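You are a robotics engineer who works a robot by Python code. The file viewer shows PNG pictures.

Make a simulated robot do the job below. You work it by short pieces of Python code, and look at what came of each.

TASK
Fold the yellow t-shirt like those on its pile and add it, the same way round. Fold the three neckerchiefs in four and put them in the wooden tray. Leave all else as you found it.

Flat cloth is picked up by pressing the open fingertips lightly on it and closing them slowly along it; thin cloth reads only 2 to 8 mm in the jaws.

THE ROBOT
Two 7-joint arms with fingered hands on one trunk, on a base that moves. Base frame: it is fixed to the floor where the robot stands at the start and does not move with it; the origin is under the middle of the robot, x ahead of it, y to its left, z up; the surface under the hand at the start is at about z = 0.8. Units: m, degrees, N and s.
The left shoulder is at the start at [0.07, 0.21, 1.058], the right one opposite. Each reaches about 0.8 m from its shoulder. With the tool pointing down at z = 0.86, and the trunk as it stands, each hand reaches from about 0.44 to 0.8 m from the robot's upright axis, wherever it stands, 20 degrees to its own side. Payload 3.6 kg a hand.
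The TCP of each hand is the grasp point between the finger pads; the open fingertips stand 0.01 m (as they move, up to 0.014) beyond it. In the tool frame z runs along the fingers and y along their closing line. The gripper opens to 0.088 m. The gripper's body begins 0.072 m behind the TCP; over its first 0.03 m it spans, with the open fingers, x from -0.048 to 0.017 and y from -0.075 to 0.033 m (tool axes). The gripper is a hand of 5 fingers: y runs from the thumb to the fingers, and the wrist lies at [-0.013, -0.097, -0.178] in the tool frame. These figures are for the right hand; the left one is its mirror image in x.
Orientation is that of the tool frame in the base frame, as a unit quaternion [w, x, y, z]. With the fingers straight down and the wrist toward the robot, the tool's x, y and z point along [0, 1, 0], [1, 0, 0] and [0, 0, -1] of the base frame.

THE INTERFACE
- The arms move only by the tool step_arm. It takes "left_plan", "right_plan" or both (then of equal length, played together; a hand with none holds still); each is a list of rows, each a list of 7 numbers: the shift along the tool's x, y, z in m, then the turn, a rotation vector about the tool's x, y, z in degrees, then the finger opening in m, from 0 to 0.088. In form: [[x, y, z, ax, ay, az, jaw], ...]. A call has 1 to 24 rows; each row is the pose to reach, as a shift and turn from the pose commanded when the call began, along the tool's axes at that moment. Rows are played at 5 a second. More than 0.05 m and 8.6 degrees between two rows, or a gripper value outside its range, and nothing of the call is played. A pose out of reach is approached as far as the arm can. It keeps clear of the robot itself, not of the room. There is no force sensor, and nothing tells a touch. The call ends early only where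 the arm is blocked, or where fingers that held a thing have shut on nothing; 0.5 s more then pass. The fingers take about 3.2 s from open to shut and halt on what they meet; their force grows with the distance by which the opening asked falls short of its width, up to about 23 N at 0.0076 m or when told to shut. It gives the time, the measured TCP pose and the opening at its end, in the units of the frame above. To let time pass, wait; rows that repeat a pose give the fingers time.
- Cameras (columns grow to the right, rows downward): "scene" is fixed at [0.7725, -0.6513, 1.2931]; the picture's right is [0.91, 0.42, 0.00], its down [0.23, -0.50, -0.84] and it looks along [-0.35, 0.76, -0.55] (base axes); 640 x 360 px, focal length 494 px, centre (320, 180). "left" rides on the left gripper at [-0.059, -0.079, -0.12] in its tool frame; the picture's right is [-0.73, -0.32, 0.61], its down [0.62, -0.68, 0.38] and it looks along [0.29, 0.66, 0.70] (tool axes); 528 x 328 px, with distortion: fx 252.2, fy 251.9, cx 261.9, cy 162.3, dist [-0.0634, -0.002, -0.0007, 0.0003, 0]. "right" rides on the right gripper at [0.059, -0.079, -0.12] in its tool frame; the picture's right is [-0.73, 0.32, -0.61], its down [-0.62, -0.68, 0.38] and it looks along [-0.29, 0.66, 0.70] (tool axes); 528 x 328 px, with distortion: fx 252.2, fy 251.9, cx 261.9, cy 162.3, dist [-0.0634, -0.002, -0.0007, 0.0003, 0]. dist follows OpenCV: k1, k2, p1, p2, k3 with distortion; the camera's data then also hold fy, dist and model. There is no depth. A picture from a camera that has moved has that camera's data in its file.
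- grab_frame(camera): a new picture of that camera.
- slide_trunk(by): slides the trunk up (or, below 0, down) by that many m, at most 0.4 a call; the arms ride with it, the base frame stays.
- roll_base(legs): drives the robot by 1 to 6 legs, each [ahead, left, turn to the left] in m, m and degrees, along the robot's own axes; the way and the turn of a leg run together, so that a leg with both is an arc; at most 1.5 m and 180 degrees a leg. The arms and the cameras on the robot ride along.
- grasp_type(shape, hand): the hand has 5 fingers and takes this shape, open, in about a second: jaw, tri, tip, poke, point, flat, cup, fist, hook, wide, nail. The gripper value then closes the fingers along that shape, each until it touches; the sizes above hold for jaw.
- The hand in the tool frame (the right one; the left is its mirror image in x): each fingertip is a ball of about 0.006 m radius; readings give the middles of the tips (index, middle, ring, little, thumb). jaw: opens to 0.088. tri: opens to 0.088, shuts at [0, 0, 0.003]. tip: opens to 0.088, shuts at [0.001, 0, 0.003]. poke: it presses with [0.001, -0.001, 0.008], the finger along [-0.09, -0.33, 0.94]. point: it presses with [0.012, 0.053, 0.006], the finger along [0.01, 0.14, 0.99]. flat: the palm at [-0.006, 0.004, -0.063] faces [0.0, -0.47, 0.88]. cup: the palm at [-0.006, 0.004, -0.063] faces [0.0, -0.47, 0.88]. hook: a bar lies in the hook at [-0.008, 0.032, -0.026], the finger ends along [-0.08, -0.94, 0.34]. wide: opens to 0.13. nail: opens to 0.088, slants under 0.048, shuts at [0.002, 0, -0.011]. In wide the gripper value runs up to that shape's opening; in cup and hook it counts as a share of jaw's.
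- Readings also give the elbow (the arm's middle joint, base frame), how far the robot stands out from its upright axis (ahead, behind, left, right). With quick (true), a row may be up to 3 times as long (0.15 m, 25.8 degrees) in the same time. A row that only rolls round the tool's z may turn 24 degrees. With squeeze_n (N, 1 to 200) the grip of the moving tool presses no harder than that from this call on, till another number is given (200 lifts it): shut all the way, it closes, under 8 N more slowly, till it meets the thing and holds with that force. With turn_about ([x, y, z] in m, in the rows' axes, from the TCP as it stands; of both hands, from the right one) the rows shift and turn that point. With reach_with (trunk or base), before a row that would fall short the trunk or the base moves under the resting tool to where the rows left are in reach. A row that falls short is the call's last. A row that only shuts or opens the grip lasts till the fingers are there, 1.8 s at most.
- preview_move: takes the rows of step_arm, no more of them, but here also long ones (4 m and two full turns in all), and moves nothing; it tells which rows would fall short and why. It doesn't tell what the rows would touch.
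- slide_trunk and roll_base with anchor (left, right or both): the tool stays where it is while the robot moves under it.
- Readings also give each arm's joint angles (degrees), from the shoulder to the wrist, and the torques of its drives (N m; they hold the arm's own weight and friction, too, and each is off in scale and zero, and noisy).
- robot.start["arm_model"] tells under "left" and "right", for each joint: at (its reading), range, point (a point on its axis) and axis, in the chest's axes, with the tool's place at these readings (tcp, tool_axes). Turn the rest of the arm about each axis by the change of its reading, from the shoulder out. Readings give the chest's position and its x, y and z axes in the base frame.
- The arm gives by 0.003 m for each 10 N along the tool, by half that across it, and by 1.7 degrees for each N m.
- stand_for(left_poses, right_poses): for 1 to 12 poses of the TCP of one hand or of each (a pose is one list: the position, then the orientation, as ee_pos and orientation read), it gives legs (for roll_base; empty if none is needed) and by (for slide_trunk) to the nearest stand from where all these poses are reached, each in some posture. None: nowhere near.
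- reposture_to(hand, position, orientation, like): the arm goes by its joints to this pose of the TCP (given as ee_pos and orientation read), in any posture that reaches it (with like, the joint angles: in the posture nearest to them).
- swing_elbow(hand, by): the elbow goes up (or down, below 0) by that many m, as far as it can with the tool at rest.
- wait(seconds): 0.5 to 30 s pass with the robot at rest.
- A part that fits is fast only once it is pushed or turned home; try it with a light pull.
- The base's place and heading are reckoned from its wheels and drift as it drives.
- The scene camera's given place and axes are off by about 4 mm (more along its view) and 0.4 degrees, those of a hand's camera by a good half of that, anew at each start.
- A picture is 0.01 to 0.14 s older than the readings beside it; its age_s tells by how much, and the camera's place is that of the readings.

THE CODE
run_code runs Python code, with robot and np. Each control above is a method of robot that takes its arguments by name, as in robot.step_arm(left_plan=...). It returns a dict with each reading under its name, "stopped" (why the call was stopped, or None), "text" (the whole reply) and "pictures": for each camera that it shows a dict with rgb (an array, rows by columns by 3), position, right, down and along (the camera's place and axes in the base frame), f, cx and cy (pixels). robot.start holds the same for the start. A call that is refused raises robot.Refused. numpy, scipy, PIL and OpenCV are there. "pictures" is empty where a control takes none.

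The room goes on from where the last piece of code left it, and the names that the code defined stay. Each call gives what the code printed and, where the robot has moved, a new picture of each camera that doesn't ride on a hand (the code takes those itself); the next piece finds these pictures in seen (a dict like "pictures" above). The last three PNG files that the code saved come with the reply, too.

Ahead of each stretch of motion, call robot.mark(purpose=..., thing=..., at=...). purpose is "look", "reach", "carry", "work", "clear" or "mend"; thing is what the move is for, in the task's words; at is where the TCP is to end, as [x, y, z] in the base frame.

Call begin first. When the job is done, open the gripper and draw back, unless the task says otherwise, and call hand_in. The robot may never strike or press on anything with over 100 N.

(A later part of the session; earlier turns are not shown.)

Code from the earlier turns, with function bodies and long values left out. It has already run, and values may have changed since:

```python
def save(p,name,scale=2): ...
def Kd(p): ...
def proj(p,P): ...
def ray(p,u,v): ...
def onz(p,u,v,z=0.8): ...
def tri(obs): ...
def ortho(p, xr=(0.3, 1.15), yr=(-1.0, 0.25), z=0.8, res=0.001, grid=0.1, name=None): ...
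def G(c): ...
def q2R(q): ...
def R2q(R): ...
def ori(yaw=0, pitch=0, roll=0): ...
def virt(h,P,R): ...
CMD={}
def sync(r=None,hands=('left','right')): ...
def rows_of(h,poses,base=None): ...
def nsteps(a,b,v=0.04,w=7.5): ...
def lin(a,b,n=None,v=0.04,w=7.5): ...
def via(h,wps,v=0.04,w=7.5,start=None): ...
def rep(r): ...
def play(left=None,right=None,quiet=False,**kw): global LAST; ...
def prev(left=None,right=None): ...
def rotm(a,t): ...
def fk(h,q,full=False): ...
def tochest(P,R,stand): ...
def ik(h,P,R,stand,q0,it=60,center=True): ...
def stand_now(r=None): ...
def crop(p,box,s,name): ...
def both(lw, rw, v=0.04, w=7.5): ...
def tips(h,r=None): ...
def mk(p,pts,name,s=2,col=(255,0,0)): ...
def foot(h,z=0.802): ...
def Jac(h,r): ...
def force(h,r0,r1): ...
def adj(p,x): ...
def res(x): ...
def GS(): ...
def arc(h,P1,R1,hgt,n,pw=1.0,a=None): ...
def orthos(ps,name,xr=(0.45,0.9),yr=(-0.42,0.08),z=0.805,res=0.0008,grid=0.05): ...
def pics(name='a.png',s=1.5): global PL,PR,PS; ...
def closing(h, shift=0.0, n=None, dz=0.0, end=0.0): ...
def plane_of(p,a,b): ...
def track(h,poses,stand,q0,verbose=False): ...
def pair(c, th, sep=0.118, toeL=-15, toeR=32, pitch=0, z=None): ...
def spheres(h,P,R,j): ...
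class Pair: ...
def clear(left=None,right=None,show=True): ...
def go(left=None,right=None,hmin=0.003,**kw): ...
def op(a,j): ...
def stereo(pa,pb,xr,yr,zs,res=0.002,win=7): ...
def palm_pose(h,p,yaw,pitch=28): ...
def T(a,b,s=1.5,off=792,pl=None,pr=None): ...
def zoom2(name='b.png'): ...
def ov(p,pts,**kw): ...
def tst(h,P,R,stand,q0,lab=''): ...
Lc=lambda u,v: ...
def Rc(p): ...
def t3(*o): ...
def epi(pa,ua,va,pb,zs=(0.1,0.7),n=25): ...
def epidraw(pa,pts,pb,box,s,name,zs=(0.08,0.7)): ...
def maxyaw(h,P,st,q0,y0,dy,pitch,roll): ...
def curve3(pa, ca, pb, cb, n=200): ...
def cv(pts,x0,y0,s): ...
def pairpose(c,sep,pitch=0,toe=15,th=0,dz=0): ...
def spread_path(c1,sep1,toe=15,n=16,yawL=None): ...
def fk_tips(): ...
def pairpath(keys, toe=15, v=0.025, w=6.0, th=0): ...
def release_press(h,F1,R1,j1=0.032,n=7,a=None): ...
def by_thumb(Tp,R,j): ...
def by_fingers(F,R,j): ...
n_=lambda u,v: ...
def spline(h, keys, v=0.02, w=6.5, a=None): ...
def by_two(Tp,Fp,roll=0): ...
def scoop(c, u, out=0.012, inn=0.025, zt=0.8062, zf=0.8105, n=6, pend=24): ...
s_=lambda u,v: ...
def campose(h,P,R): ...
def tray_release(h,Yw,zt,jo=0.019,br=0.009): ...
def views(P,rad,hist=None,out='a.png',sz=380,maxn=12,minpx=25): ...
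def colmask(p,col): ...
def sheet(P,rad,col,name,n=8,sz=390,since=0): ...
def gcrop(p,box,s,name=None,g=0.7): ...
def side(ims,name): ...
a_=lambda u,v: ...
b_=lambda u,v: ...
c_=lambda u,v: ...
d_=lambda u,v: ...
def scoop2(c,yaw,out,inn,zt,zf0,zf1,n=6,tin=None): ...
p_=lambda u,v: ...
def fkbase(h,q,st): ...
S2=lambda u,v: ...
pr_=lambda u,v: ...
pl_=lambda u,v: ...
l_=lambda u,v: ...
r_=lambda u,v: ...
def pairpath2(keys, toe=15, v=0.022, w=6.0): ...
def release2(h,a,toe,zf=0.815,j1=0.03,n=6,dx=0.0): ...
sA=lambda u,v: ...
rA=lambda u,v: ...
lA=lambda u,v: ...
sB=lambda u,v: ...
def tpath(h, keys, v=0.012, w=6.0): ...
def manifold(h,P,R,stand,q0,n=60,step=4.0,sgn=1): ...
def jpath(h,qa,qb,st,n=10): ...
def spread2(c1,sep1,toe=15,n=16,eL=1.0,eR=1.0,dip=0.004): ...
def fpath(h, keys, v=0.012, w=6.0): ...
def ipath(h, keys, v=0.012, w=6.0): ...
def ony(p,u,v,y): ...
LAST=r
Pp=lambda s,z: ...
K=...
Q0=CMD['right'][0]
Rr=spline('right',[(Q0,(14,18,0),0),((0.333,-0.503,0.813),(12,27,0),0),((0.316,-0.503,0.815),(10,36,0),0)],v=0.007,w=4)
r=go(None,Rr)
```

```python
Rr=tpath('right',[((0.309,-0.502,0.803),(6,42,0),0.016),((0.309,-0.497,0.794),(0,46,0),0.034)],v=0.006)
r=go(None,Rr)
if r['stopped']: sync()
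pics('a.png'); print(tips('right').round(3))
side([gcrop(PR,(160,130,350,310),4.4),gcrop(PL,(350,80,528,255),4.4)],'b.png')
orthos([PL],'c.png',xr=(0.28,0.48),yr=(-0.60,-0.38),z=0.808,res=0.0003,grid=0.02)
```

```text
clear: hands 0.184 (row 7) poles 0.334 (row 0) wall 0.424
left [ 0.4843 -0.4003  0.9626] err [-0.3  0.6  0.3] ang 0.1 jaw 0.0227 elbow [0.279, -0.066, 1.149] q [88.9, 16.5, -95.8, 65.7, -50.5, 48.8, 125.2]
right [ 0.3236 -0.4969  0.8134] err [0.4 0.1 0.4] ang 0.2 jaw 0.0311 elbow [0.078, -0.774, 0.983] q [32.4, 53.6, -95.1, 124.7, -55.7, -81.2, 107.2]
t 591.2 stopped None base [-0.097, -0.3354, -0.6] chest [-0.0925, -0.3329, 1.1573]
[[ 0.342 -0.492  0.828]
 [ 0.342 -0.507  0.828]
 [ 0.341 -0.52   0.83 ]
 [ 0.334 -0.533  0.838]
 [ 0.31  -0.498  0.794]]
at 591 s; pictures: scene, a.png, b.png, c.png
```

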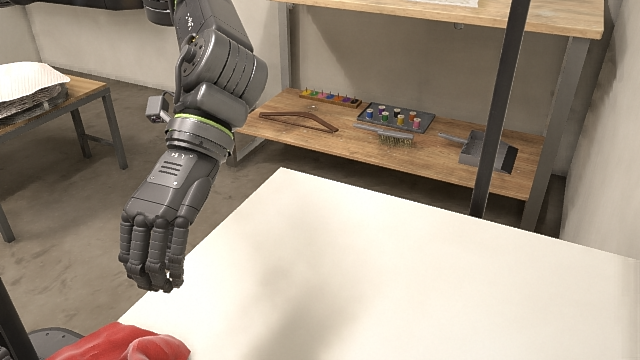

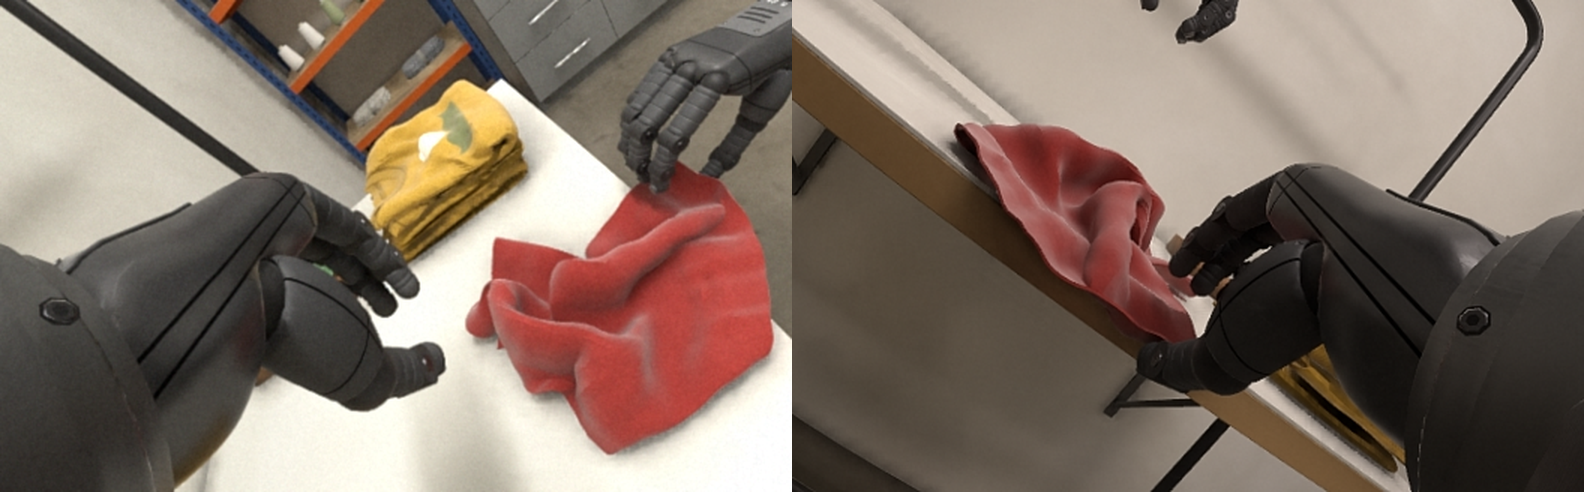

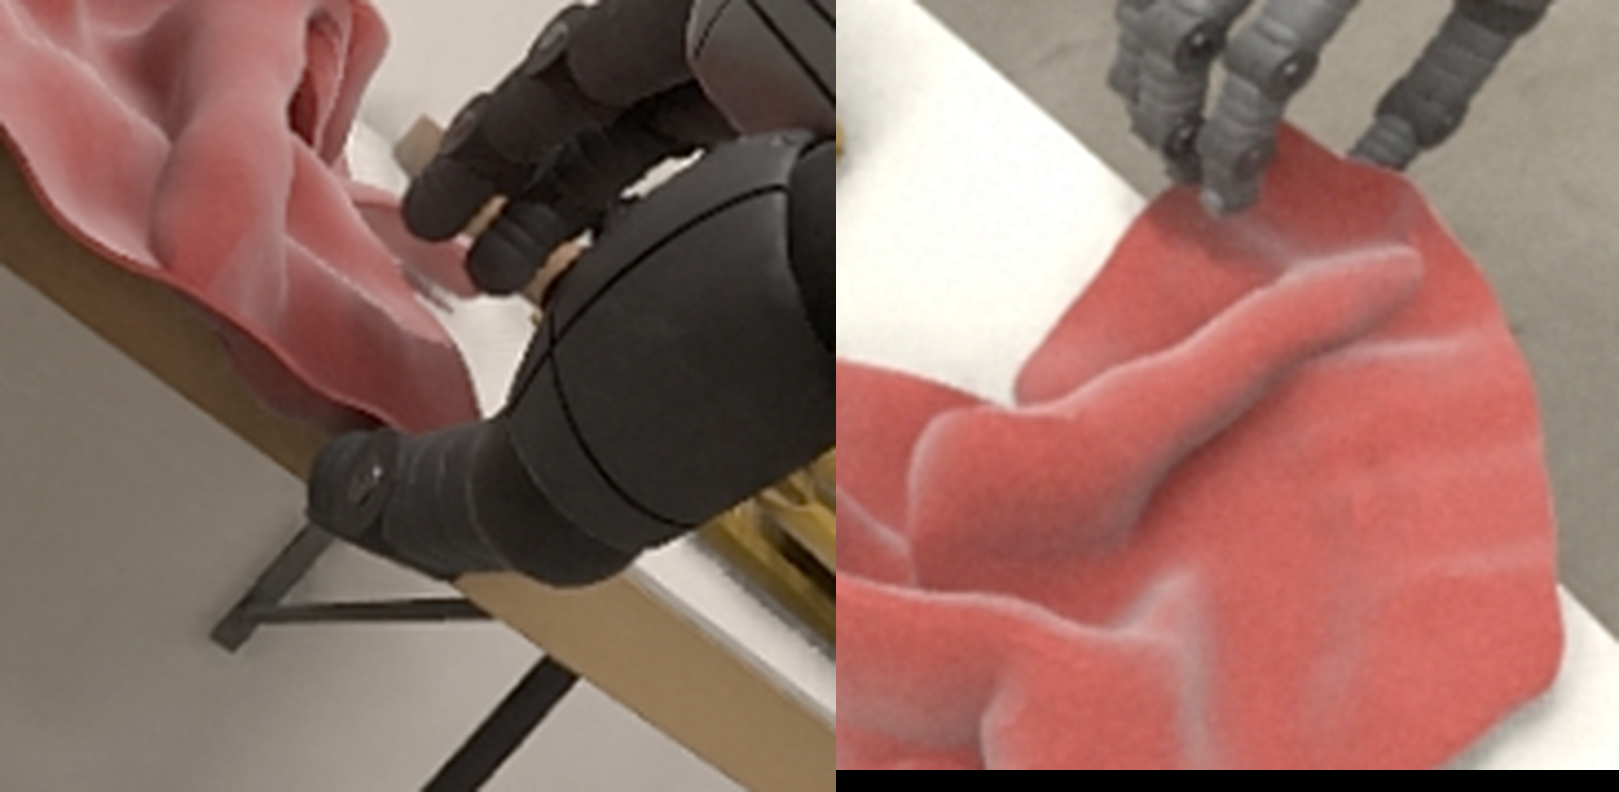

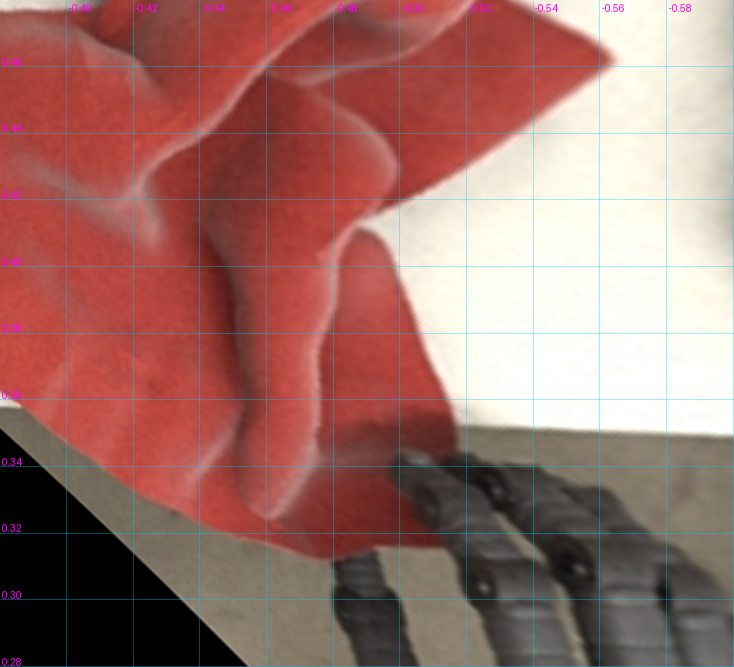

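```python
ca=cv([(70,235),(150,280),(200,305),(260,345),(315,390),(380,425)],160,130,4.4)
cb=cv([(u-836,v) for u,v in[(1545,430),(1520,350),(1490,290),(1450,235),(1410,180),(1340,157),(1285,122)]],350,80,4.4)
for o in curve3(PR,ca,PL,cb): print(o)
ca=cv([(400,300),(448,340),(468,375),(480,415)],160,130,4.4); cb=cv([(u-836,v) for u,v in[(1030,355),(1100,270),(1150,205),(1185,180),(1240,130)]],350,80,4.4)
for o in curve3(PR,ca,PL,cb): print('side',o)
```

```text
(array([ 0.3187, -0.4497,  0.8011]), 0.0, 73)
(array([ 0.316 , -0.4603,  0.8033]), 0.0, 97)
(array([ 0.3144, -0.4667,  0.8049]), 0.0, 111)
(array([ 0.312 , -0.4751,  0.806 ]), 0.0, 128)
(array([ 0.3126, -0.4847,  0.8053]), 0.0001, 146)
(array([ 0.3154, -0.4957,  0.8059]), 0.0001, 168)
side (array([ 0.37  , -0.5065,  0.8116]), 0.0, 60)
side (array([ 0.3508, -0.5104,  0.8144]), 0.0, 118)
side (array([ 0.3386, -0.5115,  0.814 ]), 0.0, 165)
side (array([ 0.3326, -0.5145,  0.8114]), 0.0, 179)
at 591 s; pictures: none, as the robot has not moved
```

```python
Rr=tpath('right',[((0.320,-0.488,0.7915),(3,44,0),0.030),((0.329,-0.484,0.7935),(6,42,0),0.020),((0.331,-0.483,0.798),(7,40,0),0.013),((0.332,-0.483,0.800),(7,40,0),0.0)],v=0.005); Rr+=[Rr[-1]]*2
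robot.mark(purpose='reach',thing='red neckerchief',at=list(Rr[-1][0]))
r=go(None,Rr)
if r['stopped']: sync()
pics('a.png'); print(tips('right').round(3))
side([gcrop(PR,(160,130,350,310),4.4),gcrop(PL,(350,80,528,255),4.4)],'b.png')
```

```text
clear: hands 0.175 (row 4) poles 0.334 (row 0) wall 0.424
left [ 0.4844 -0.4003  0.9626] err [-0.2  0.6  0.3] ang 0.1 jaw 0.0227 elbow [0.279, -0.066, 1.149] q [88.8, 16.5, -95.8, 65.7, -50.6, 48.7, 125.2]
right [ 0.336  -0.483   0.8069] err [ 1.  -0.4  0.4] ang 0.2 jaw 0.0024 elbow [0.069, -0.78, 0.986] q [29.4, 55.3, -86.5, 124.9, -48.8, -67.0, 102.2]
t 594.3 stopped None base [-0.097, -0.3354, -0.6] chest [-0.0923, -0.3329, 1.1582]
[[ 0.343 -0.479  0.809]
 [ 0.342 -0.492  0.809]
 [ 0.342 -0.506  0.808]
 [ 0.338 -0.519  0.817]
 [ 0.337 -0.483  0.809]]
at 594 s; pictures: scene, a.png, b.png
```

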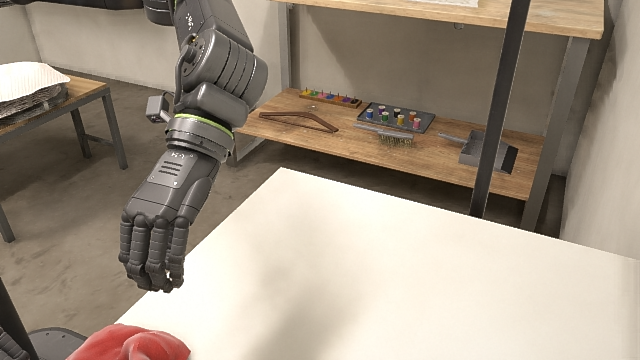

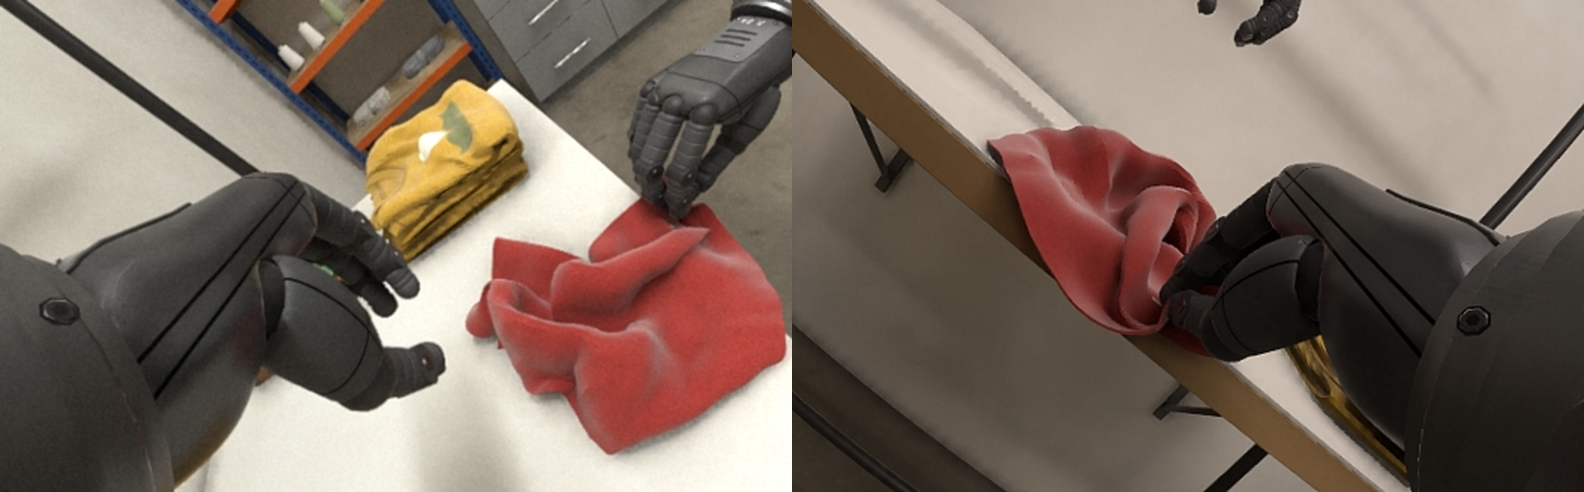

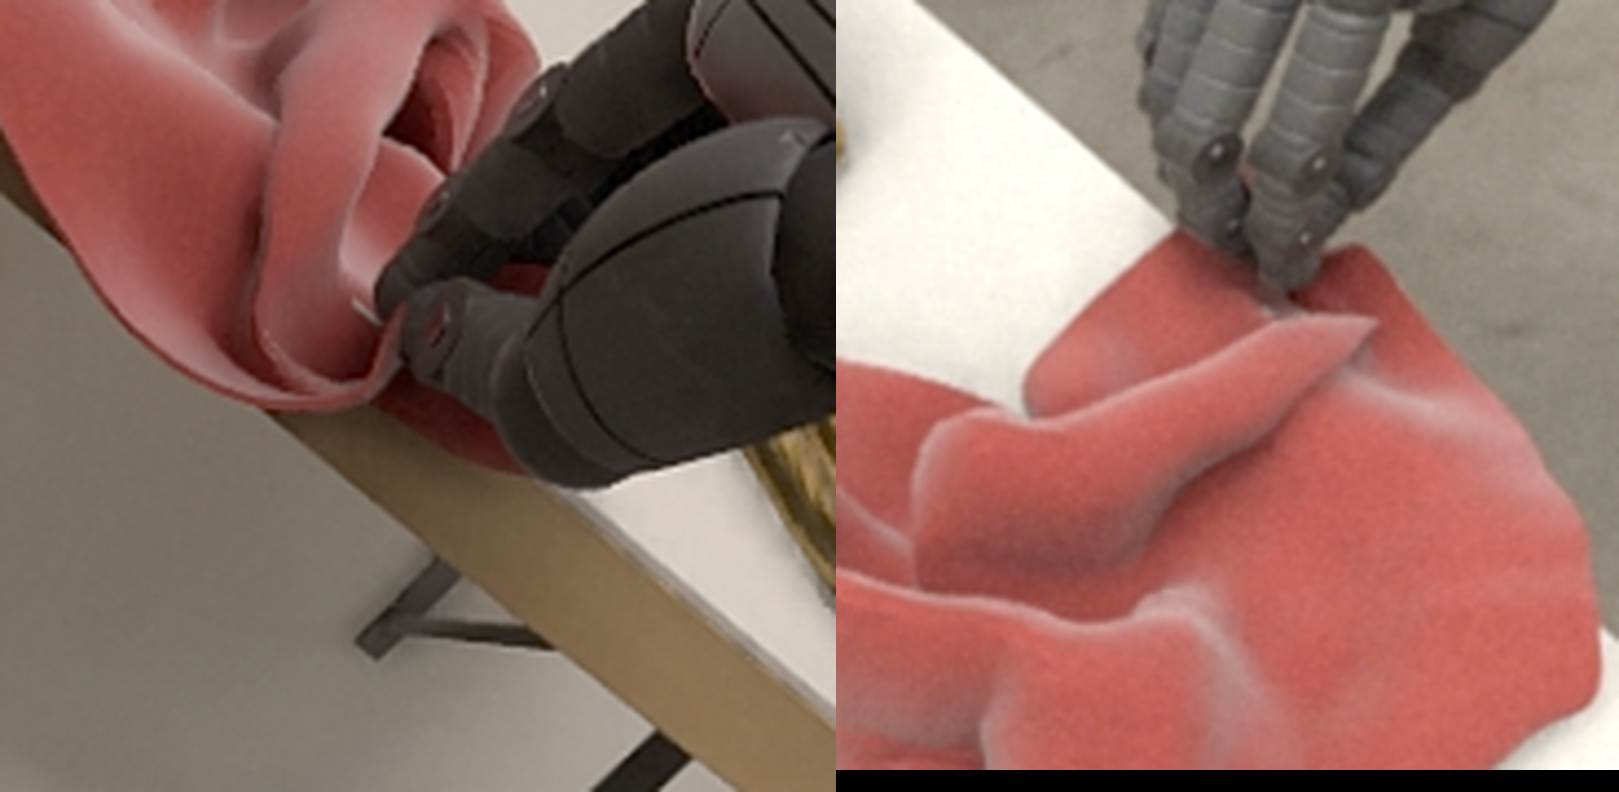

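```python
import inspect
pics('s0')
print(CMD)
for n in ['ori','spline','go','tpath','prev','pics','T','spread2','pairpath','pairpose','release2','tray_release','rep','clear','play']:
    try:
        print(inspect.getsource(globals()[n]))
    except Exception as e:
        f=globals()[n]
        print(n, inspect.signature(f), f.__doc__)
```

```text
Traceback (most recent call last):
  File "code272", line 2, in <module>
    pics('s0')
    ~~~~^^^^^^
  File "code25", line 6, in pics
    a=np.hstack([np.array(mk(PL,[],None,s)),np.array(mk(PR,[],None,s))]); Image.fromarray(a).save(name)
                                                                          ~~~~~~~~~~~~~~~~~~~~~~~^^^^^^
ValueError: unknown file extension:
at 594 s; pictures: none, as the robot has not moved
```

```python
import inspect
pics('s0.png')
print(CMD)
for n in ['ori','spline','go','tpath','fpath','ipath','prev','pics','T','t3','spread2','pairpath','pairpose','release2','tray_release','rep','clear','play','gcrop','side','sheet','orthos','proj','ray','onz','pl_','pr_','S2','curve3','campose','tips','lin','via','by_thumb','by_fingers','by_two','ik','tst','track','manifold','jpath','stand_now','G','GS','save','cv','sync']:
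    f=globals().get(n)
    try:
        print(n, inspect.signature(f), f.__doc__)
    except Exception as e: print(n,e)
```

```text
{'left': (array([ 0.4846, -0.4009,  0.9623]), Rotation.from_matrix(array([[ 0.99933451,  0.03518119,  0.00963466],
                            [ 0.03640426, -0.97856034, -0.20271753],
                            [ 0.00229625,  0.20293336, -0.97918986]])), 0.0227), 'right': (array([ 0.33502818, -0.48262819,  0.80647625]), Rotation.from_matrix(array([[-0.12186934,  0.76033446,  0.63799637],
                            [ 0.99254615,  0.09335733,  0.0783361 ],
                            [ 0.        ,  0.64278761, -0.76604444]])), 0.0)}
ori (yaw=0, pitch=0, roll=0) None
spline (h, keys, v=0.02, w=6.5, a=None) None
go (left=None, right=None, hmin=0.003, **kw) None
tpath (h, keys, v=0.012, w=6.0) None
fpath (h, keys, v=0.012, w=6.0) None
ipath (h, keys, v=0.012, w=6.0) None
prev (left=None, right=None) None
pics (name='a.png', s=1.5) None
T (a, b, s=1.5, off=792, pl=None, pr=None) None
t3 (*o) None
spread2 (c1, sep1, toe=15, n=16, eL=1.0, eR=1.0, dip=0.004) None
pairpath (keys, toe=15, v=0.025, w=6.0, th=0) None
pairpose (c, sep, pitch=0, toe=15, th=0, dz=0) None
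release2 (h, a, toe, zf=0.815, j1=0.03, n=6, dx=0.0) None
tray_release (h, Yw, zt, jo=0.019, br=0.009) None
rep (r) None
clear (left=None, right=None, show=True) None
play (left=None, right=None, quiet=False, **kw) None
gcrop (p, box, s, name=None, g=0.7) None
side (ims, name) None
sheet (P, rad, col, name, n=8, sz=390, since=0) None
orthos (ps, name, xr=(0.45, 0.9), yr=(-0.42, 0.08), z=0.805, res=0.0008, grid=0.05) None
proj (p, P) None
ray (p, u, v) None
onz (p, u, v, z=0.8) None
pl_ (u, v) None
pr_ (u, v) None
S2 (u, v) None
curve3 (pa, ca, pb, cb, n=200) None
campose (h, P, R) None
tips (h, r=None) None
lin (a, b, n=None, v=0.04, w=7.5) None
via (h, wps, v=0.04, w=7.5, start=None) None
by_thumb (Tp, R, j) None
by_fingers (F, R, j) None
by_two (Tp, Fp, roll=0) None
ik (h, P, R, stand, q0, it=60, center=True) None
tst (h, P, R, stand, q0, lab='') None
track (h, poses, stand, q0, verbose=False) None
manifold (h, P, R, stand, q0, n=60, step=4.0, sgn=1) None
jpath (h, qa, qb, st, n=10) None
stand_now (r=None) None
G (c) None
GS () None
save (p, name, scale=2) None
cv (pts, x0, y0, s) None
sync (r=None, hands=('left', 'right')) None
at 594 s; pictures: s0.png
```

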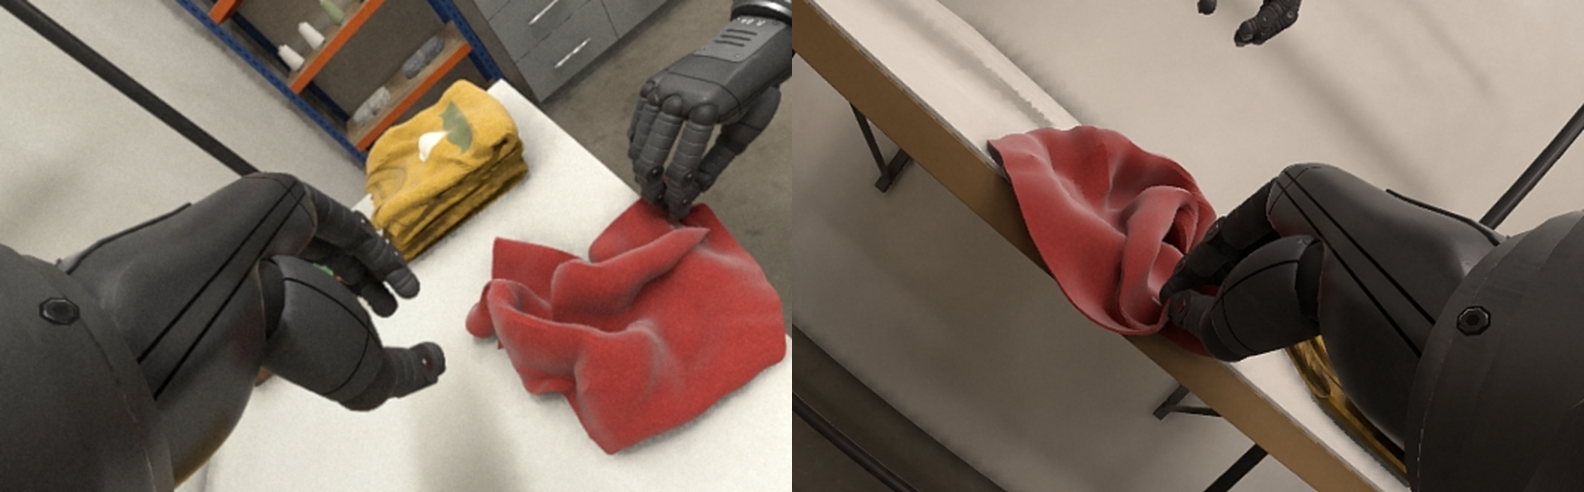

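```python
a=gcrop(PL,(380,90,528,200),5); b=gcrop(PR,(200,130,348,240),5)
side([a,b],'z.png')
print(tips('right'))
print(stand_now())
print({k:(v if not isinstance(v,dict) else '...') for k,v in LAST.items() if k not in('text','pictures')})
print(LAST['text'])
```

```text
[[ 0.34258946 -0.47874659  0.80888431]
 [ 0.34247565 -0.49155971  0.80891428]
 [ 0.3422565  -0.50589899  0.80804997]
 [ 0.33794269 -0.51922433  0.81705254]
 [ 0.33735673 -0.48312955  0.80905232]]
(-0.0923, -0.3329, -0.6, 1.1582)
{'stopped': None, 'time_s': 594.3, 'left_ee_pos': [0.4844, -0.4003, 0.9626], 'left_orientation': [0.102, 0.995, 0.017, 0.003], 'left_grip_width': 0.0227, 'left_shape': 'jaw', 'left_fingertips': [[-0.0048, 0.0171, 0.0029], [0.009, 0.0168, 0.0028], [0.0228, 0.0175, 0.0009], [0.0362, 0.0195, -0.01], [-0.0001, -0.0167, 0.0015]], 'left_joint angles': [88.8, 16.5, -95.8, 65.7, -50.6, 48.7, 125.2], 'left_joint torques': [15.67, 1.53, 5.96, -1.06, 0.32, -0.13, -0.12], 'left_elbow': [0.279, -0.066, 1.149], 'right_ee_pos': [0.336, -0.483, 0.8069], 'right_orientation': [0.226, 0.622, 0.705, 0.255], 'right_grip_width': 0.0024, 'right_shape': 'jaw', 'right_fingertips': [[0.0034, 0.0067, 0.003], [-0.0093, 0.0054, 0.0019], [-0.0235, 0.0033, 0.0013], [-0.0362, 0.0045, -0.0094], [-0.0003, 0.0024, -0.0008]], 'right_joint angles': [29.4, 55.3, -86.5, 124.9, -48.8, -67.0, 102.2], 'right_joint torques': [6.39, 4.71, 3.45, 3.79, -0.65, -0.18, -0.13], 'right_elbow': [0.069, -0.78, 0.986], "right joints allow a turn about the tool's z of": [90.0, -100.0], 'trunk travel left (down, up)': [-0.694, 0.246], 'robot x, y, heading': [-0.097, -0.3354, -0.6], 'stands out': [0.64, 0.27, 0.34, 0.51], 'chest position': [-0.0923, -0.3329, 1.1582], 'chest axes': [[0.9999, -0.0098, -0.0027], [0.0098, 1.0, 0.0008], [0.0027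, -0.0008, 1.0]]}
time_s: 594.3
left_ee_pos: [0.4844, -0.4003, 0.9626]
left_orientation: [0.102, 0.995, 0.017, 0.003]
left_grip_width: 0.0227
left_shape: jaw
left_fingertips: [[-0.0048, 0.0171, 0.0029], [0.009, 0.0168, 0.0028], [0.0228, 0.0175, 0.0009], [0.0362, 0.0195, -0.01], [-0.0001, -0.0167, 0.0015]]
left_joint angles: [88.8, 16.5, -95.8, 65.7, -50.6, 48.7, 125.2]
left_joint torques: [15.67, 1.53, 5.96, -1.06, 0.32, -0.13, -0.12]
left_elbow: [0.279, -0.066, 1.149]
right_ee_pos: [0.336, -0.483, 0.8069]
right_orientation: [0.226, 0.622, 0.705, 0.255]
right_grip_width: 0.0024
right_shape: jaw
right_fingertips: [[0.0034, 0.0067, 0.003], [-0.0093, 0.0054, 0.0019], [-0.0235, 0.0033, 0.0013], [-0.0362, 0.0045, -0.0094], [-0.0003, 0.0024, -0.0008]]
right_joint angles: [29.4, 55.3, -86.5, 124.9, -48.8, -67.0, 102.2]
right_joint torques: [6.39, 4.71, 3.45, 3.79, -0.65, -0.18, -0.13]
right_elbow: [0.069, -0.78, 0.986]
right joints allow a turn about the tool's z of: [90.0, -100.0]
trunk travel left (down, up): [-0.694, 0.246]
robot x, y, heading: [-0.097, -0.3354, -0.6]
stands out: [0.64, 0.27, 0.34, 0.51]
chest position: [-0.0923, -0.3329, 1.1582]
chest axes: [[0.9999, -0.0098, -0.0027], [0.0098, 1.0, 0.0008], [0.0027, -0.0008, 1.0]]
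at 594 s; pictures: z.png
```

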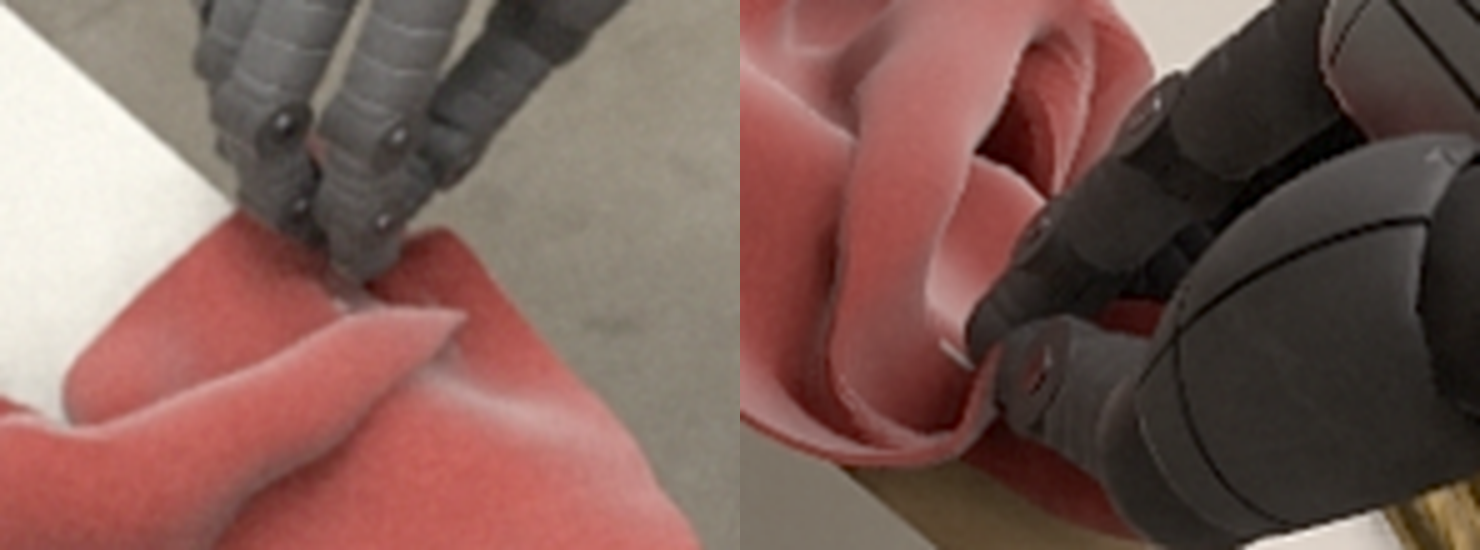

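```python
R_=ori(25,0,-58); print(R_.as_matrix().round(2))
kL=[((0.47,-0.30,0.985),(-55,8,-12),0.03),((0.44,-0.20,0.995),(-12,3,-38),0.04),((0.42,-0.15,0.99),(20,0,-55),0.04)]
kR=[((0.345,-0.483,0.83),(6,37,-1),0),((0.39,-0.475,0.90),(0,28,-5),0),((0.44,-0.45,1.0),(-15,17,-10),0),((0.47,-0.41,1.12),(-32,8,-16),0)]
pL=spline('left',kL); pR=spline('right',kR)
print(len(pL),len(pR))
st=stand_now()
import io,contextlib
print(track('left',pL,st,LAST['left_joint angles'],verbose=False))
print(track('right',pR,st,LAST['right_joint angles'],verbose=False))
prev(left=pL[:24]); prev(right=pR[:24])
```

```text
8306,   20.36507396,  143.10824586]), np.float64(2.88958320087132e-07), np.float64(7.191943130813787e-05), np.float64(5.84839887661704)), (array([ 123.53403677,   32.20981954, -144.07263911,   96.27014407,
         -5.23230014,   18.7562597 ,  142.46401289]), np.float64(3.053971020216809e-05), np.float64(0.013168773224612759), np.float64(2.9273608890427454)), (array([ 125.50057028,   33.63069732, -146.89381385,   98.55011916,
          0.35965837,   16.93133001,  141.39115934]), np.float64(3.4157924383394514e-05), np.float64(0.013623041601797978), np.float64(0.10618615391308595)), (array([ 126.04064809,   37.00187611, -147.        ,  100.99296073,
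         -3.07919857,   14.80990665,  147.83209554]), np.float64(5.289374390024498e-05), np.float64(0.01980309762037415), np.float64(0.0)), (array([ 126.47879856,   40.61024484, -147.        ,  103.58160348,
         -8.13741521,   12.35644064,  155.7743613 ]), np.float64(8.901535185832782e-05), np.float64(0.03145422173476558), np.float64(0.0)), (array([ 126.84181791,   44.31774218, -147.        ,  106.27343177,
        -15.66513631,    9.62931598,  166.0677361 ]), np.float64(0.00017147478456618518), np.float64(0.05807791001553893), np.float64(0.0)), (array([ 126.53077424,   47.86746766, -147.        ,  108.21261756,
        -19.24097331,    7.10465181,  172.        ]), np.float64(0.002478409989348363), np.float64(0.8189191212196864), np.float64(0.0)), (array([ 125.70981587,   51.19015056, -147.        ,  109.90239105,
        -17.17343372,    4.08496712,  172.        ]), np.float64(0.006177797594786946), np.float64(1.9261603244514842), np.float64(0.0)), (array([ 89.75519307,  67.38815102, -98.66599722, 114.82796351,
        77.5875222 , -26.43457629,  66.20499248]), np.float64(3.807877729431719e-09), np.float64(3.598780359343678e-07), np.float64(29.172036491409273)), (array([ 72.4102572 ,  69.77800794, -79.76235329, 117.57736637,
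        68.90585738, -30.73861298,  73.99616638]), np.float64(8.090621667708444e-08), np.float64(2.3028699601638174e-05), np.float64(26.42263363299847)), (array([ 62.54600661,  71.2283705 , -70.14175794, 120.19128343,
        61.06121578, -31.94036816,  82.8472547 ]), np.float64(1.379051241450467e-07), np.float64(3.978537289180777e-05), np.float64(23.808716570961593)), (array([ 53.84958606,  72.17373516, -62.100476  , 122.62161098,
        53.40036035, -32.93253482,  91.56654881]), np.float64(1.873726950511529e-07), np.float64(5.474412141826206e-05), np.float64(21.378389020498332)), (array([ 44.47988854,  72.34488181, -53.34215099, 124.83253558,
        46.38610977, -34.48981128,  99.07886715]), np.float64(2.1845381378879884e-07), np.float64(6.386297668083455e-05), np.float64(19.167464422271763)), (array([ 33.6460057 ,  71.16616362, -42.69896322, 126.80265445,
        40.73100161, -36.9961251 , 104.10799061]), np.float64(2.2164162346313859e-07), np.float64(6.244126983119768e-05), np.float64(17.19734555385739))]
[(array([  8.59233846,  48.42260699, -53.49400427, 130.02881124,
       -34.44408762, -60.64651065,  75.96917814]), np.float64(1.241955882931116e-07), np.float64(2.8420995538101282e-05), np.float64(13.971188762464237)), (array([ -0.77901084,  38.46731616, -38.27907837, 131.06511202,
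       -28.31401299, -57.89859574,  58.93967396]), np.float64(1.1761033335667684e-07), np.float64(2.6414274845596235e-05), np.float64(12.9348879838237)), (array([ -4.41589977,  27.8240524 , -29.05902713, 131.82797452,
       -22.97696018, -58.44993796,  43.32202227]), np.float64(1.1789212805192104e-07), np.float64(2.5535226309136567e-05), np.float64(12.172025476291793)), (array([ -5.08094048,  17.14850775, -22.93276239, 132.24036805,
       -19.81161044, -61.0757488 ,  29.67518446]), np.float64(1.2824499671809675e-07), np.float64(2.7224116164396027e-05), np.float64(11.759631945316897)), (array([ -3.47359171,   8.36096111, -19.51269183, 132.23422698,
       -19.35712937, -65.20943095,  20.00162646]), np.float64(1.526247266831246e-07), np.float64(3.243174436270774e-05), np.float64(11.765773016256105)), (array([ -0.46090839,   1.73681839, -17.90178983, 131.73635733,
       -20.96236657, -70.07045275,  13.93694454]), np.float64(4.403002869965355e-05), np.float64(0.0070805180077082785), np.float64(10.929547254276471)), (array([  3.15386781,  -4.44375535, -16.86844148, 130.56689961,
       -24.25719846, -74.79636866,   9.35225529]), np.float64(5.216975067056877e-05), np.float64(0.0094320321291503), np.float64(6.20363133552857)), (array([  7.06650296, -10.52178934, -15.9622546 , 128.6679708 ,
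       -28.90283235, -78.87351984,   5.65747936]), np.float64(6.0292970153932177e-05), np.float64(0.011821777839455353), np.float64(2.126480156083346)), (array([ 10.65263393, -18.17066247, -14.06818708, 126.09629168,
       -35.09595784, -81.        ,   1.1668788 ]), np.float64(7.410680442967643e-05), np.float64(0.015783765699873782), np.float64(0.0)), (array([ 1.35202103e+01, -2.30000000e+01, -1.30276133e+01,  1.23014256e+02,
       -4.08491687e+01, -8.10000000e+01,  4.80077952e-02]), np.float64(0.005117553343921975), np.float64(1.2537036371534034), np.float64(0.0)), (array([ 15.94873623, -23.        , -13.7679262 , 119.97170148,
       -44.112048  , -81.        ,   3.01707931]), np.float64(0.01588460044499282), np.float64(3.8953210991695744), np.float64(0.0)), (array([ 18.32837369, -23.        , -14.12157711, 117.20092477,
       -46.6801554 , -81.        ,   5.37840232]), np.float64(0.026680070594189843), np.float64(6.530021766151385), np.float64(0.0)), (array([ 20.75098325, -23.        , -14.17780955, 114.53921013,
       -48.75027161, -81.        ,   7.31345745]), np.float64(0.037439836329853496), np.float64(9.125829973235495), np.float64(0.0)), (array([ 23.26925412, -23.        , -13.9866416 , 111.87664062,
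       -50.44459969, -81.        ,   8.95596155]), np.float64(0.048133680273528386), np.float64(11.658032702425162), np.float64(0.0)), (array([ 25.86044553, -23.        , -13.62164955, 109.19800543,
       -51.86354848, -81.        ,  10.38046231]), np.float64(0.05867072440241887), np.float64(14.088535736802774), np.float64(0.0)), (array([ 28.49903253, -23.        , -13.11316463, 106.52618375,
       -53.03948194, -81.        ,  11.59537454]), np.float64(0.06897168898964631), np.float64(16.386752072070458), np.float64(0.0)), (array([ 31.16188241, -23.        , -12.49882716, 103.86237226,
       -54.02269855, -81.        ,  12.63823737]), np.float64(0.07897647098137163), np.float64(18.52824214596104), np.float64(0.0)), (array([ 33.83031074, -23.        , -11.81241502, 101.19621965,
       -54.86258122, -81.        ,  13.55594142]), np.float64(0.08864250128641316), np.float64(20.494441047950748), np.float64(0.0)), (array([ 36.4898141 , -23.        , -11.06682982,  98.53217054,
       -55.57699055, -81.        ,  14.36393479]), np.float64(0.09794160182578487), np.float64(22.272497470600904), np.float64(0.0)), (array([ 39.13620848, -23.        , -10.2786671 ,  95.84778858,
       -56.19708591, -81.        ,  15.10339381]), np.float64(0.10686876779913719), np.float64(23.85313219946613), np.float64(0.0))]
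left hand would fall short: row 9, 10, 11, 12, 13, 14, 15 (row 9: joint 3, 7 at its end (1 is at the shoulder); short by 0.005 m and 2.0 degrees; another posture of the arm reaches the last pose; with reach_with the robot looks for a place from which the rows are in reach)
left fingertips at the last pose, as now bent (base frame): [[0.438, -0.149, 0.992], [0.435, -0.141, 0.981], [0.431, -0.132, 0.971], [0.428, -0.116, 0.966], [0.404, -0.157, 0.989]]
right hand would fall short: row 9, 10, 11, 12, 13, 14, 15, 16, 17, 18, 19, 20 (row 9: the arm would meet the robot's body; short by 0.016 m and 3.0 degrees; another posture of the arm reaches the last pose; with reach_with the robot looks for a place from which the rows are in reach)
right fingertips at the last pose, as now bent (base frame): [[0.477, -0.411, 1.117], [0.47, -0.421, 1.122], [0.459, -0.429, 1.126], [0.454, -0.437, 1.14], [0.472, -0.412, 1.122]]
at 594 s; pictures: scene
```

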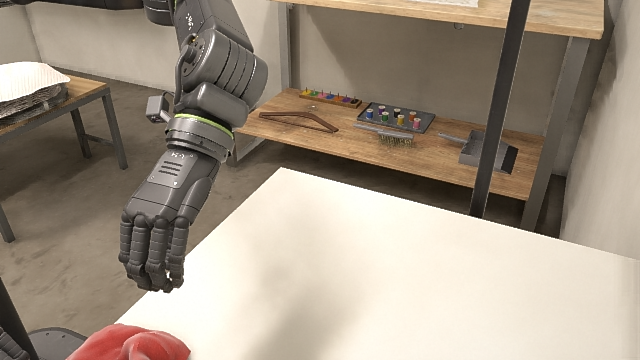

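```python
np.set_printoptions(suppress=True,linewidth=160)
def showman(h,P,R,st,q0,k=4):
    out=[]
    for sg in (1,-1):
        m=manifold(h,np.array(P),R,st,q0,sgn=sg)
        out.append(m)
    return out
o=showman('right',CMD['right'][0],CMD['right'][1],st,LAST['right_joint angles'])
print(type(o[0]),len(o[0]),len(o[1])); print(o[0][0])
print(robot.start['arm_model']['right'].keys() if isinstance(robot.start['arm_model']['right'],dict) else '')
am=robot.start['arm_model']
for h in ('left','right'):
    print(h,[j['range'] for j in am[h]['joints']] if 'joints' in am[h] else am[h].keys())
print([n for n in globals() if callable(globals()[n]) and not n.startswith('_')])
```

```text
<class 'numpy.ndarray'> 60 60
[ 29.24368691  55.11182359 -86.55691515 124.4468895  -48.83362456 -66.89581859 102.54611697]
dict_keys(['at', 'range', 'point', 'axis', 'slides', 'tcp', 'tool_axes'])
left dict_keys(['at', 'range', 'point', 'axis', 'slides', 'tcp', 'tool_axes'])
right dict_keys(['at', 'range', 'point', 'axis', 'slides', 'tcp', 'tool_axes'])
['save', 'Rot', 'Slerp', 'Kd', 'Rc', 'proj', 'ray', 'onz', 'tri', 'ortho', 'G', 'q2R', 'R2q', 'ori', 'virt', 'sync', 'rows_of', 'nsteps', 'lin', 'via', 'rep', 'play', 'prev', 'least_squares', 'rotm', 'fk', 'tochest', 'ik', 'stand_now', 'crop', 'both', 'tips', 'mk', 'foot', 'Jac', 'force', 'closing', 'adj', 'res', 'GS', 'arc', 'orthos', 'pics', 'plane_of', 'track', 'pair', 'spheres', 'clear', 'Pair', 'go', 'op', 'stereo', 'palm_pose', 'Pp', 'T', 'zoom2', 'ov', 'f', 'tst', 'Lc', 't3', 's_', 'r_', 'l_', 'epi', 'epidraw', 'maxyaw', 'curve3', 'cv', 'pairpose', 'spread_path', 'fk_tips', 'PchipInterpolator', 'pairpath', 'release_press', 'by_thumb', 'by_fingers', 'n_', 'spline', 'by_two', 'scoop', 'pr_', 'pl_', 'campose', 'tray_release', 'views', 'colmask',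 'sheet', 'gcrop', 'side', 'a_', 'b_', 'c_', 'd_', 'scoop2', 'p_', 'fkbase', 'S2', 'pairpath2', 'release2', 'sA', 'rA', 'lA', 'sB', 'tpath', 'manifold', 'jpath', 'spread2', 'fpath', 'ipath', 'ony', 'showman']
at 594 s; pictures: none, as the robot has not moved
```

```python
for h in ('left','right'): print(h,am[h]['range'])
def margin(h,q):
    rg=np.array(am[h]['range'],float); return np.minimum(q-rg[:,0],rg[:,1]-q).min()
def listman(h,P,R,st,q0,k=5,n=45):
    q=ik(h,np.array(P),R,st,q0)[0]
    a=manifold(h,np.array(P),R,st,q,n=n,sgn=1); b=manifold(h,np.array(P),R,st,q,n=n,sgn=-1)
    m=np.vstack([b[::-1],a])
    for q in m[::k]:
        mg=margin(h,q)
        if mg>-8: print('   ',q.round(0),round(mg,1))
for P,o_,j in [(CMD['right'][0],(7,40,0),0)]+kR[1:]:
    print(P,o_); listman('right',P,ori(*o_),st,[50,55,-100,110,-49,-60,120])
```

```text
left [[-66.0, 170.0], [-23.0, 147.0], [-147.0, 147.0], [2.0, 144.0], [-164.0, 164.0], [-81.0, 81.0], [-172.0, 172.0]]
right [[-66.0, 170.0], [-23.0, 147.0], [-147.0, 147.0], [2.0, 144.0], [-164.0, 164.0], [-81.0, 81.0], [-172.0, 172.0]]
[ 0.33502818 -0.48262819  0.80647625] (7, 40, 0)
    [-28.  -4.  -3. 124.  14. -21. -19.] 19.3
    [-27.   1.  -6. 124.   3. -20.  -4.] 19.5
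    [-27.   7.  -9. 124.  -9. -21.  11.] 19.5
    [-26.  12. -13. 124. -20. -22.  26.] 19.5
    [-24.  18. -17. 124. -31. -25.  41.] 19.5
    [-21.  25. -22. 124. -40. -30.  55.] 19.5
    [-17.  33. -30. 124. -46. -36.  68.] 19.5
    [-10.  41. -40. 124. -50. -44.  79.] 19.5
    [ -0.  48. -52. 124. -51. -51.  87.] 19.5
    [  8.  52. -62. 124. -51. -57.  93.] 19.5
    [ 20.  54. -76. 124. -50. -63.  98.] 18.4
    [ 32.  55. -90. 124. -49. -68. 104.] 12.9
    [  44.   54. -104.  124.  -47.  -74.  109.] 7.5
    [  56.   52. -117.  124.  -44.  -79.  115.] 1.9
    [  66.   47. -130.  124.  -41.  -85.  121.] -4.1
(0.39, -0.475, 0.9) (0, 28, -5)
    [ -8. -30.  -2. 132. -16. -56. -23.] -6.9
    [ -7. -18.  -7. 132. -18. -60.  -9.] 5.2
    [ -5.  -6. -13. 132. -20. -64.   5.] 12.0
    [ -1.   6. -20. 132. -20. -69.  19.] 12.0
    [  3.  16. -25. 132. -19. -72.  29.] 8.6
    [  9.  26. -34. 132. -18. -76.  41.] 4.5
    [ 18.  35. -44. 132. -16. -80.  53.] 1.1
    [ 28.  42. -55. 132. -13. -83.  64.] -1.6
    [ 39.  46. -68. 132. -10. -85.  73.] -3.5
    [ 51.  48. -81. 132.  -8. -86.  82.] -4.9
    [ 63.  49. -94. 132.  -5. -87.  90.] -5.8
    [  75.   47. -107.  132.   -2.  -87.   98.] -6.3
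    [  86.   44. -120.  132.    1.  -87.  108.] -6.4
(0.44, -0.45, 1.0) (-15, 17, -10)
    [ 138.    2. -148.  117.   66.  -58.  128.] -1.4
    [ 131.   12. -140.  117.   61.  -69.  121.] 7.4
    [ 124.   18. -132.  117.   57.  -78.  116.] 3.3
    [ 115.   25. -121.  117.   52.  -87.  110.] -5.8
(0.47, -0.41, 1.12) (-32, 8, -16)
    [ 147.  -14. -153.   82.  122.  -65.   85.] -5.6
    [ 142.   -7. -143.   82.  111.  -74.   89.] 4.1
    [ 137.   -1. -135.   82.  102.  -81.   91.] -0.0
at 594 s; pictures: none, as the robot has not moved
```

```python
kR=[((0.35,-0.483,0.832),(6,38,0),0),((0.41,-0.478,0.88),(3,35,-3),0),((0.48,-0.46,0.95),(-3,30,-6),0),((0.52,-0.44,1.04),(-12,25,-10),0),((0.525,-0.42,1.12),(-25,20,-14),0)]
for P,o_,j in kR[1:]:
    print(P,o_); listman('right',P,ori(*o_),st,[70,45,-100,110,0,-70,100],k=6)
pR=spline('right',kR); print(len(pR)); prev(right=pR[:24])
```

```text
(0.41, -0.478, 0.88) (3, 35, -3)
    [ -9. -21.   0. 126.  -3. -45. -22.] 1.7
    [ -8.  -9.  -6. 126.  -9. -47.  -4.] 14.2
    [ -6.   4. -14. 126. -15. -50.  14.] 17.6
    [ -2.  17. -22. 126. -19. -54.  31.] 17.6
    [  5.  29. -32. 126. -22. -59.  47.] 17.6
    [ 14.  39. -45. 126. -22. -64.  61.] 17.1
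    [ 27.  46. -59. 126. -22. -68.  73.] 12.6
    [ 38.  49. -72. 126. -21. -72.  81.] 9.4
    [ 52.  51. -89. 126. -19. -75.  91.] 6.1
    [  67.   50. -105.  126.  -17.  -78.  100.] 3.1
    [  80.   46. -121.  126.  -14.  -81.  111.] 0.2
    [  92.   39. -135.  126.  -10.  -83.  122.] -2.3
    [ 102.   29. -148.  126.   -6.  -85.  136.] -4.2
(0.48, -0.46, 0.95) (-3, 30, -6)
    [ 118.   19. -145.  117.   23.  -71.  132.] 2.4
    [ 108.   29. -132.  117.   19.  -76.  118.] 4.5
    [  96.   35. -118.  117.   15.  -80.  106.] 0.9
    [  86.   39. -105.  117.   10.  -82.   96.] -1.2
    [ 72.  40. -89. 117.   6. -84.  85.] -2.8
    [ 59.  38. -74. 117.   0. -84.  74.] -3.3
    [ 46.  34. -59. 117.  -5. -84.  63.] -2.9
    [ 35.  26. -45. 117. -11. -82.  50.] -1.1
    [ 26.  16. -33. 117. -16. -79.  36.] 2.2
    [ 19.   3. -22. 117. -21. -74.  22.] 7.0
(0.52, -0.44, 1.04) (-12, 25, -10)
    [ 137.   -3. -154.  102.   64.  -51.  124.] -6.5
    [ 130.    8. -142.  102.   57.  -64.  115.] 5.3
    [ 121.   17. -129.  102.   50.  -74.  107.] 6.6
    [ 112.   22. -117.  102.   44.  -82.  100.] -1.0
(0.525, -0.42, 1.12) (-25, 20, -14)
    [ 140.   -8. -148.   83.   96.  -64.   95.] -0.8
    [ 133.    0. -135.   83.   83.  -76.   95.] 5.4
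    [ 126.    6. -124.   83.   73.  -85.   93.] -3.9
21
every row is in reach
right fingertips at the last pose, as now bent (base frame): [[0.532, -0.42, 1.119], [0.526, -0.431, 1.123], [0.516, -0.44, 1.125], [0.509, -0.448, 1.139], [0.527, -0.421, 1.122]]
at 594 s; pictures: scene
```

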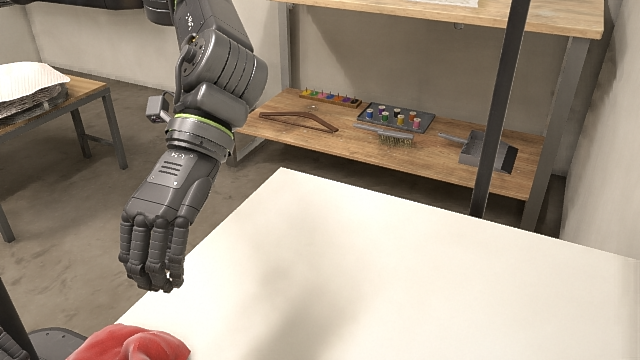

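```python
for P,o_ in [((0.47,-0.30,0.985),(-55,8,-12)),((0.46,-0.24,0.99),(-40,8,-35)),((0.46,-0.22,0.99),(-15,5,-50)),((0.46,-0.22,0.98),(25,0,-58)),((0.48,-0.36,0.94),(25,0,-58))]:
    print(P,o_, ori(*o_).as_matrix()[:,2].round(2), ori(*o_).as_matrix()[:,1].round(2)); listman('left',P,ori(*o_),st,[60,50,-70,100,30,-20,80],k=7)
```

```text
(0.47, -0.3, 0.985) (-55, 8, -12) [-0.09 -0.23 -0.97] [ 0.57 -0.81  0.14]
    [ 56.  24. -40.  89.  73. -77.  -7.] 4.5
    [ 66.  32. -57.  89.  85. -64.  -5.] 16.9
    [ 78.  37. -76.  89.  96. -53.  -5.] 28.5
    [ 89.  37. -92.  89. 106. -44.  -7.] 37.5
    [ 101.   36. -109.   89.  121.  -34.  -14.] 37.6
    [ 110.   32. -123.   89.  139.  -28.  -25.] 23.7
    [ 116.   28. -134.   89.  159.  -24.  -39.] 4.8
(0.46, -0.24, 0.99) (-40, 8, -35) [-0.28 -0.51 -0.81] [ 0.76 -0.64  0.14]
    [ 122.   29. -154.   88.   32.   36.  112.] -7.4
    [ 117.   36. -143.   88.   13.   33.  126.] 4.0
    [ 111.   41. -131.   88.   -7.   33.  140.] 15.9
    [ 104.   45. -120.   88.  -23.   34.  151.] 20.6
    [  94.   48. -104.   88.  -40.   38.  163.] 9.2
    [ 82.  48. -87.  88. -54.  44. 171.] 0.6
    [ 70.  46. -68.  88. -67.  52. 177.] -5.4
(0.46, -0.22, 0.99) (-15, 5, -50) [-0.14 -0.75 -0.64] [ 0.96 -0.26  0.09]
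    [ 31.  12.   3. 100.  61. -88.  19.] -6.5
    [ 32.  26. -11. 100.  72. -73.  25.] 7.8
    [ 37.  40. -26. 100.  83. -59.  29.] 22.2
    [ 47.  50. -44. 100.  93. -46.  29.] 35.0
    [ 60.  56. -64. 100. 102. -36.  27.] 44.2
    [ 73.  58. -80. 100. 112. -29.  23.] 44.2
    [ 86.  58. -98. 100. 125. -22.  15.] 39.1
    [  97.   56. -112.  100.  142.  -18.    3.] 22.3
    [ 104.   54. -122.  100.  161.  -15.  -13.] 3.3
(0.46, -0.22, 0.98) (25, 0, -58) [ 0.36 -0.77 -0.53] [ 0.91  0.42 -0.  ]
    [ 18. -19.  14. 122.  16. -82.  33.] -1.0
    [ 15.  -2.   3. 122.  22. -76.  51.] 4.8
    [ 16.  15.  -8. 122.  26. -69.  68.] 12.2
    [ 20.  32. -20. 122.  27. -61.  85.] 20.0
    [ 29.  45. -35. 122.  26. -54. 101.] 22.2
    [ 40.  53. -49. 122.  24. -49. 114.] 22.2
    [ 55.  58. -67. 122.  20. -45. 127.] 22.2
    [ 71.  60. -86. 122.  16. -43. 139.] 22.2
    [  86.   59. -105.  122.   11.  -41.  152.] 20.3
    [ 101.   56. -123.  122.    5.  -39.  166.] 6.3
(0.48, -0.36, 0.94) (25, 0, -58) [ 0.36 -0.77 -0.53] [ 0.91  0.42 -0.  ]
    [ 12. -29.  -3. 108.  -1. -61.  39.] -6.5
    [ 14. -13. -14. 108.   1. -61.  58.] 9.6
    [ 20.   2. -26. 108.   3. -61.  78.] 20.2
    [ 29.  15. -40. 108.   5. -60.  97.] 21.4
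    [ 38.  24. -53. 108.   6. -58. 112.] 22.7
    [ 51.  30. -69. 108.   7. -57. 129.] 24.2
    [ 66.  33. -87. 108.   7. -55. 145.] 25.8
    [  81.   32. -104.  108.    6.  -54.  161.] 11.4
    [  94.   27. -121.  108.    5.  -52.  177.] -5.5
at 594 s; pictures: none, as the robot has not moved
```

```python
Pw=np.array([0.46,-0.235,1.0]); Rw=ori(25,0,-58)
qb=ik('left',Pw,Rw,st,[62,58,-75,120,18,-45,132],center=False)[0]; print(qb.round(0))
o=jpath('left',np.array(LAST['left_joint angles']),qb,st,n=8)
try:
    for x in o: print(np.round(x[0],3), x[1].as_matrix()[:,2].round(2) if hasattr(x[1],'as_matrix') else x[1])
except Exception as e: print(o)
```

```text
[ 64.  57. -75. 123.  21. -48. 132.]
0.0 [ 0.483 -0.4    0.966] z [ 0.02 -0.2  -0.98] y [ 0.03 -0.98  0.2 ]
0.1 [ 0.478 -0.417  0.99 ] z [-0.01 -0.44 -0.9 ] y [ 0.19 -0.88  0.44]
0.2 [ 0.48  -0.418  1.017] z [-0.   -0.63 -0.77] y [ 0.37 -0.72  0.59]
0.4 [ 0.487 -0.405  1.04 ] z [ 0.04 -0.77 -0.64] y [ 0.55 -0.52  0.65]
0.5 [ 0.495 -0.38   1.055] z [ 0.11 -0.84 -0.53] y [ 0.72 -0.3   0.63]
0.6 [ 0.501 -0.347  1.057] z [ 0.2  -0.87 -0.46] y [ 0.85 -0.08  0.53]
0.8 [ 0.499 -0.31   1.048] z [ 0.28 -0.86 -0.43] y [0.92 0.11 0.37]
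0.9 [ 0.486 -0.272  1.027] z [ 0.34 -0.82 -0.46] y [0.94 0.28 0.18]
1.0 [ 0.46  -0.235  1.   ] z [ 0.36 -0.77 -0.53] y [ 0.91  0.42 -0.  ]
None
at 594 s; pictures: none, as the robot has not moved
```

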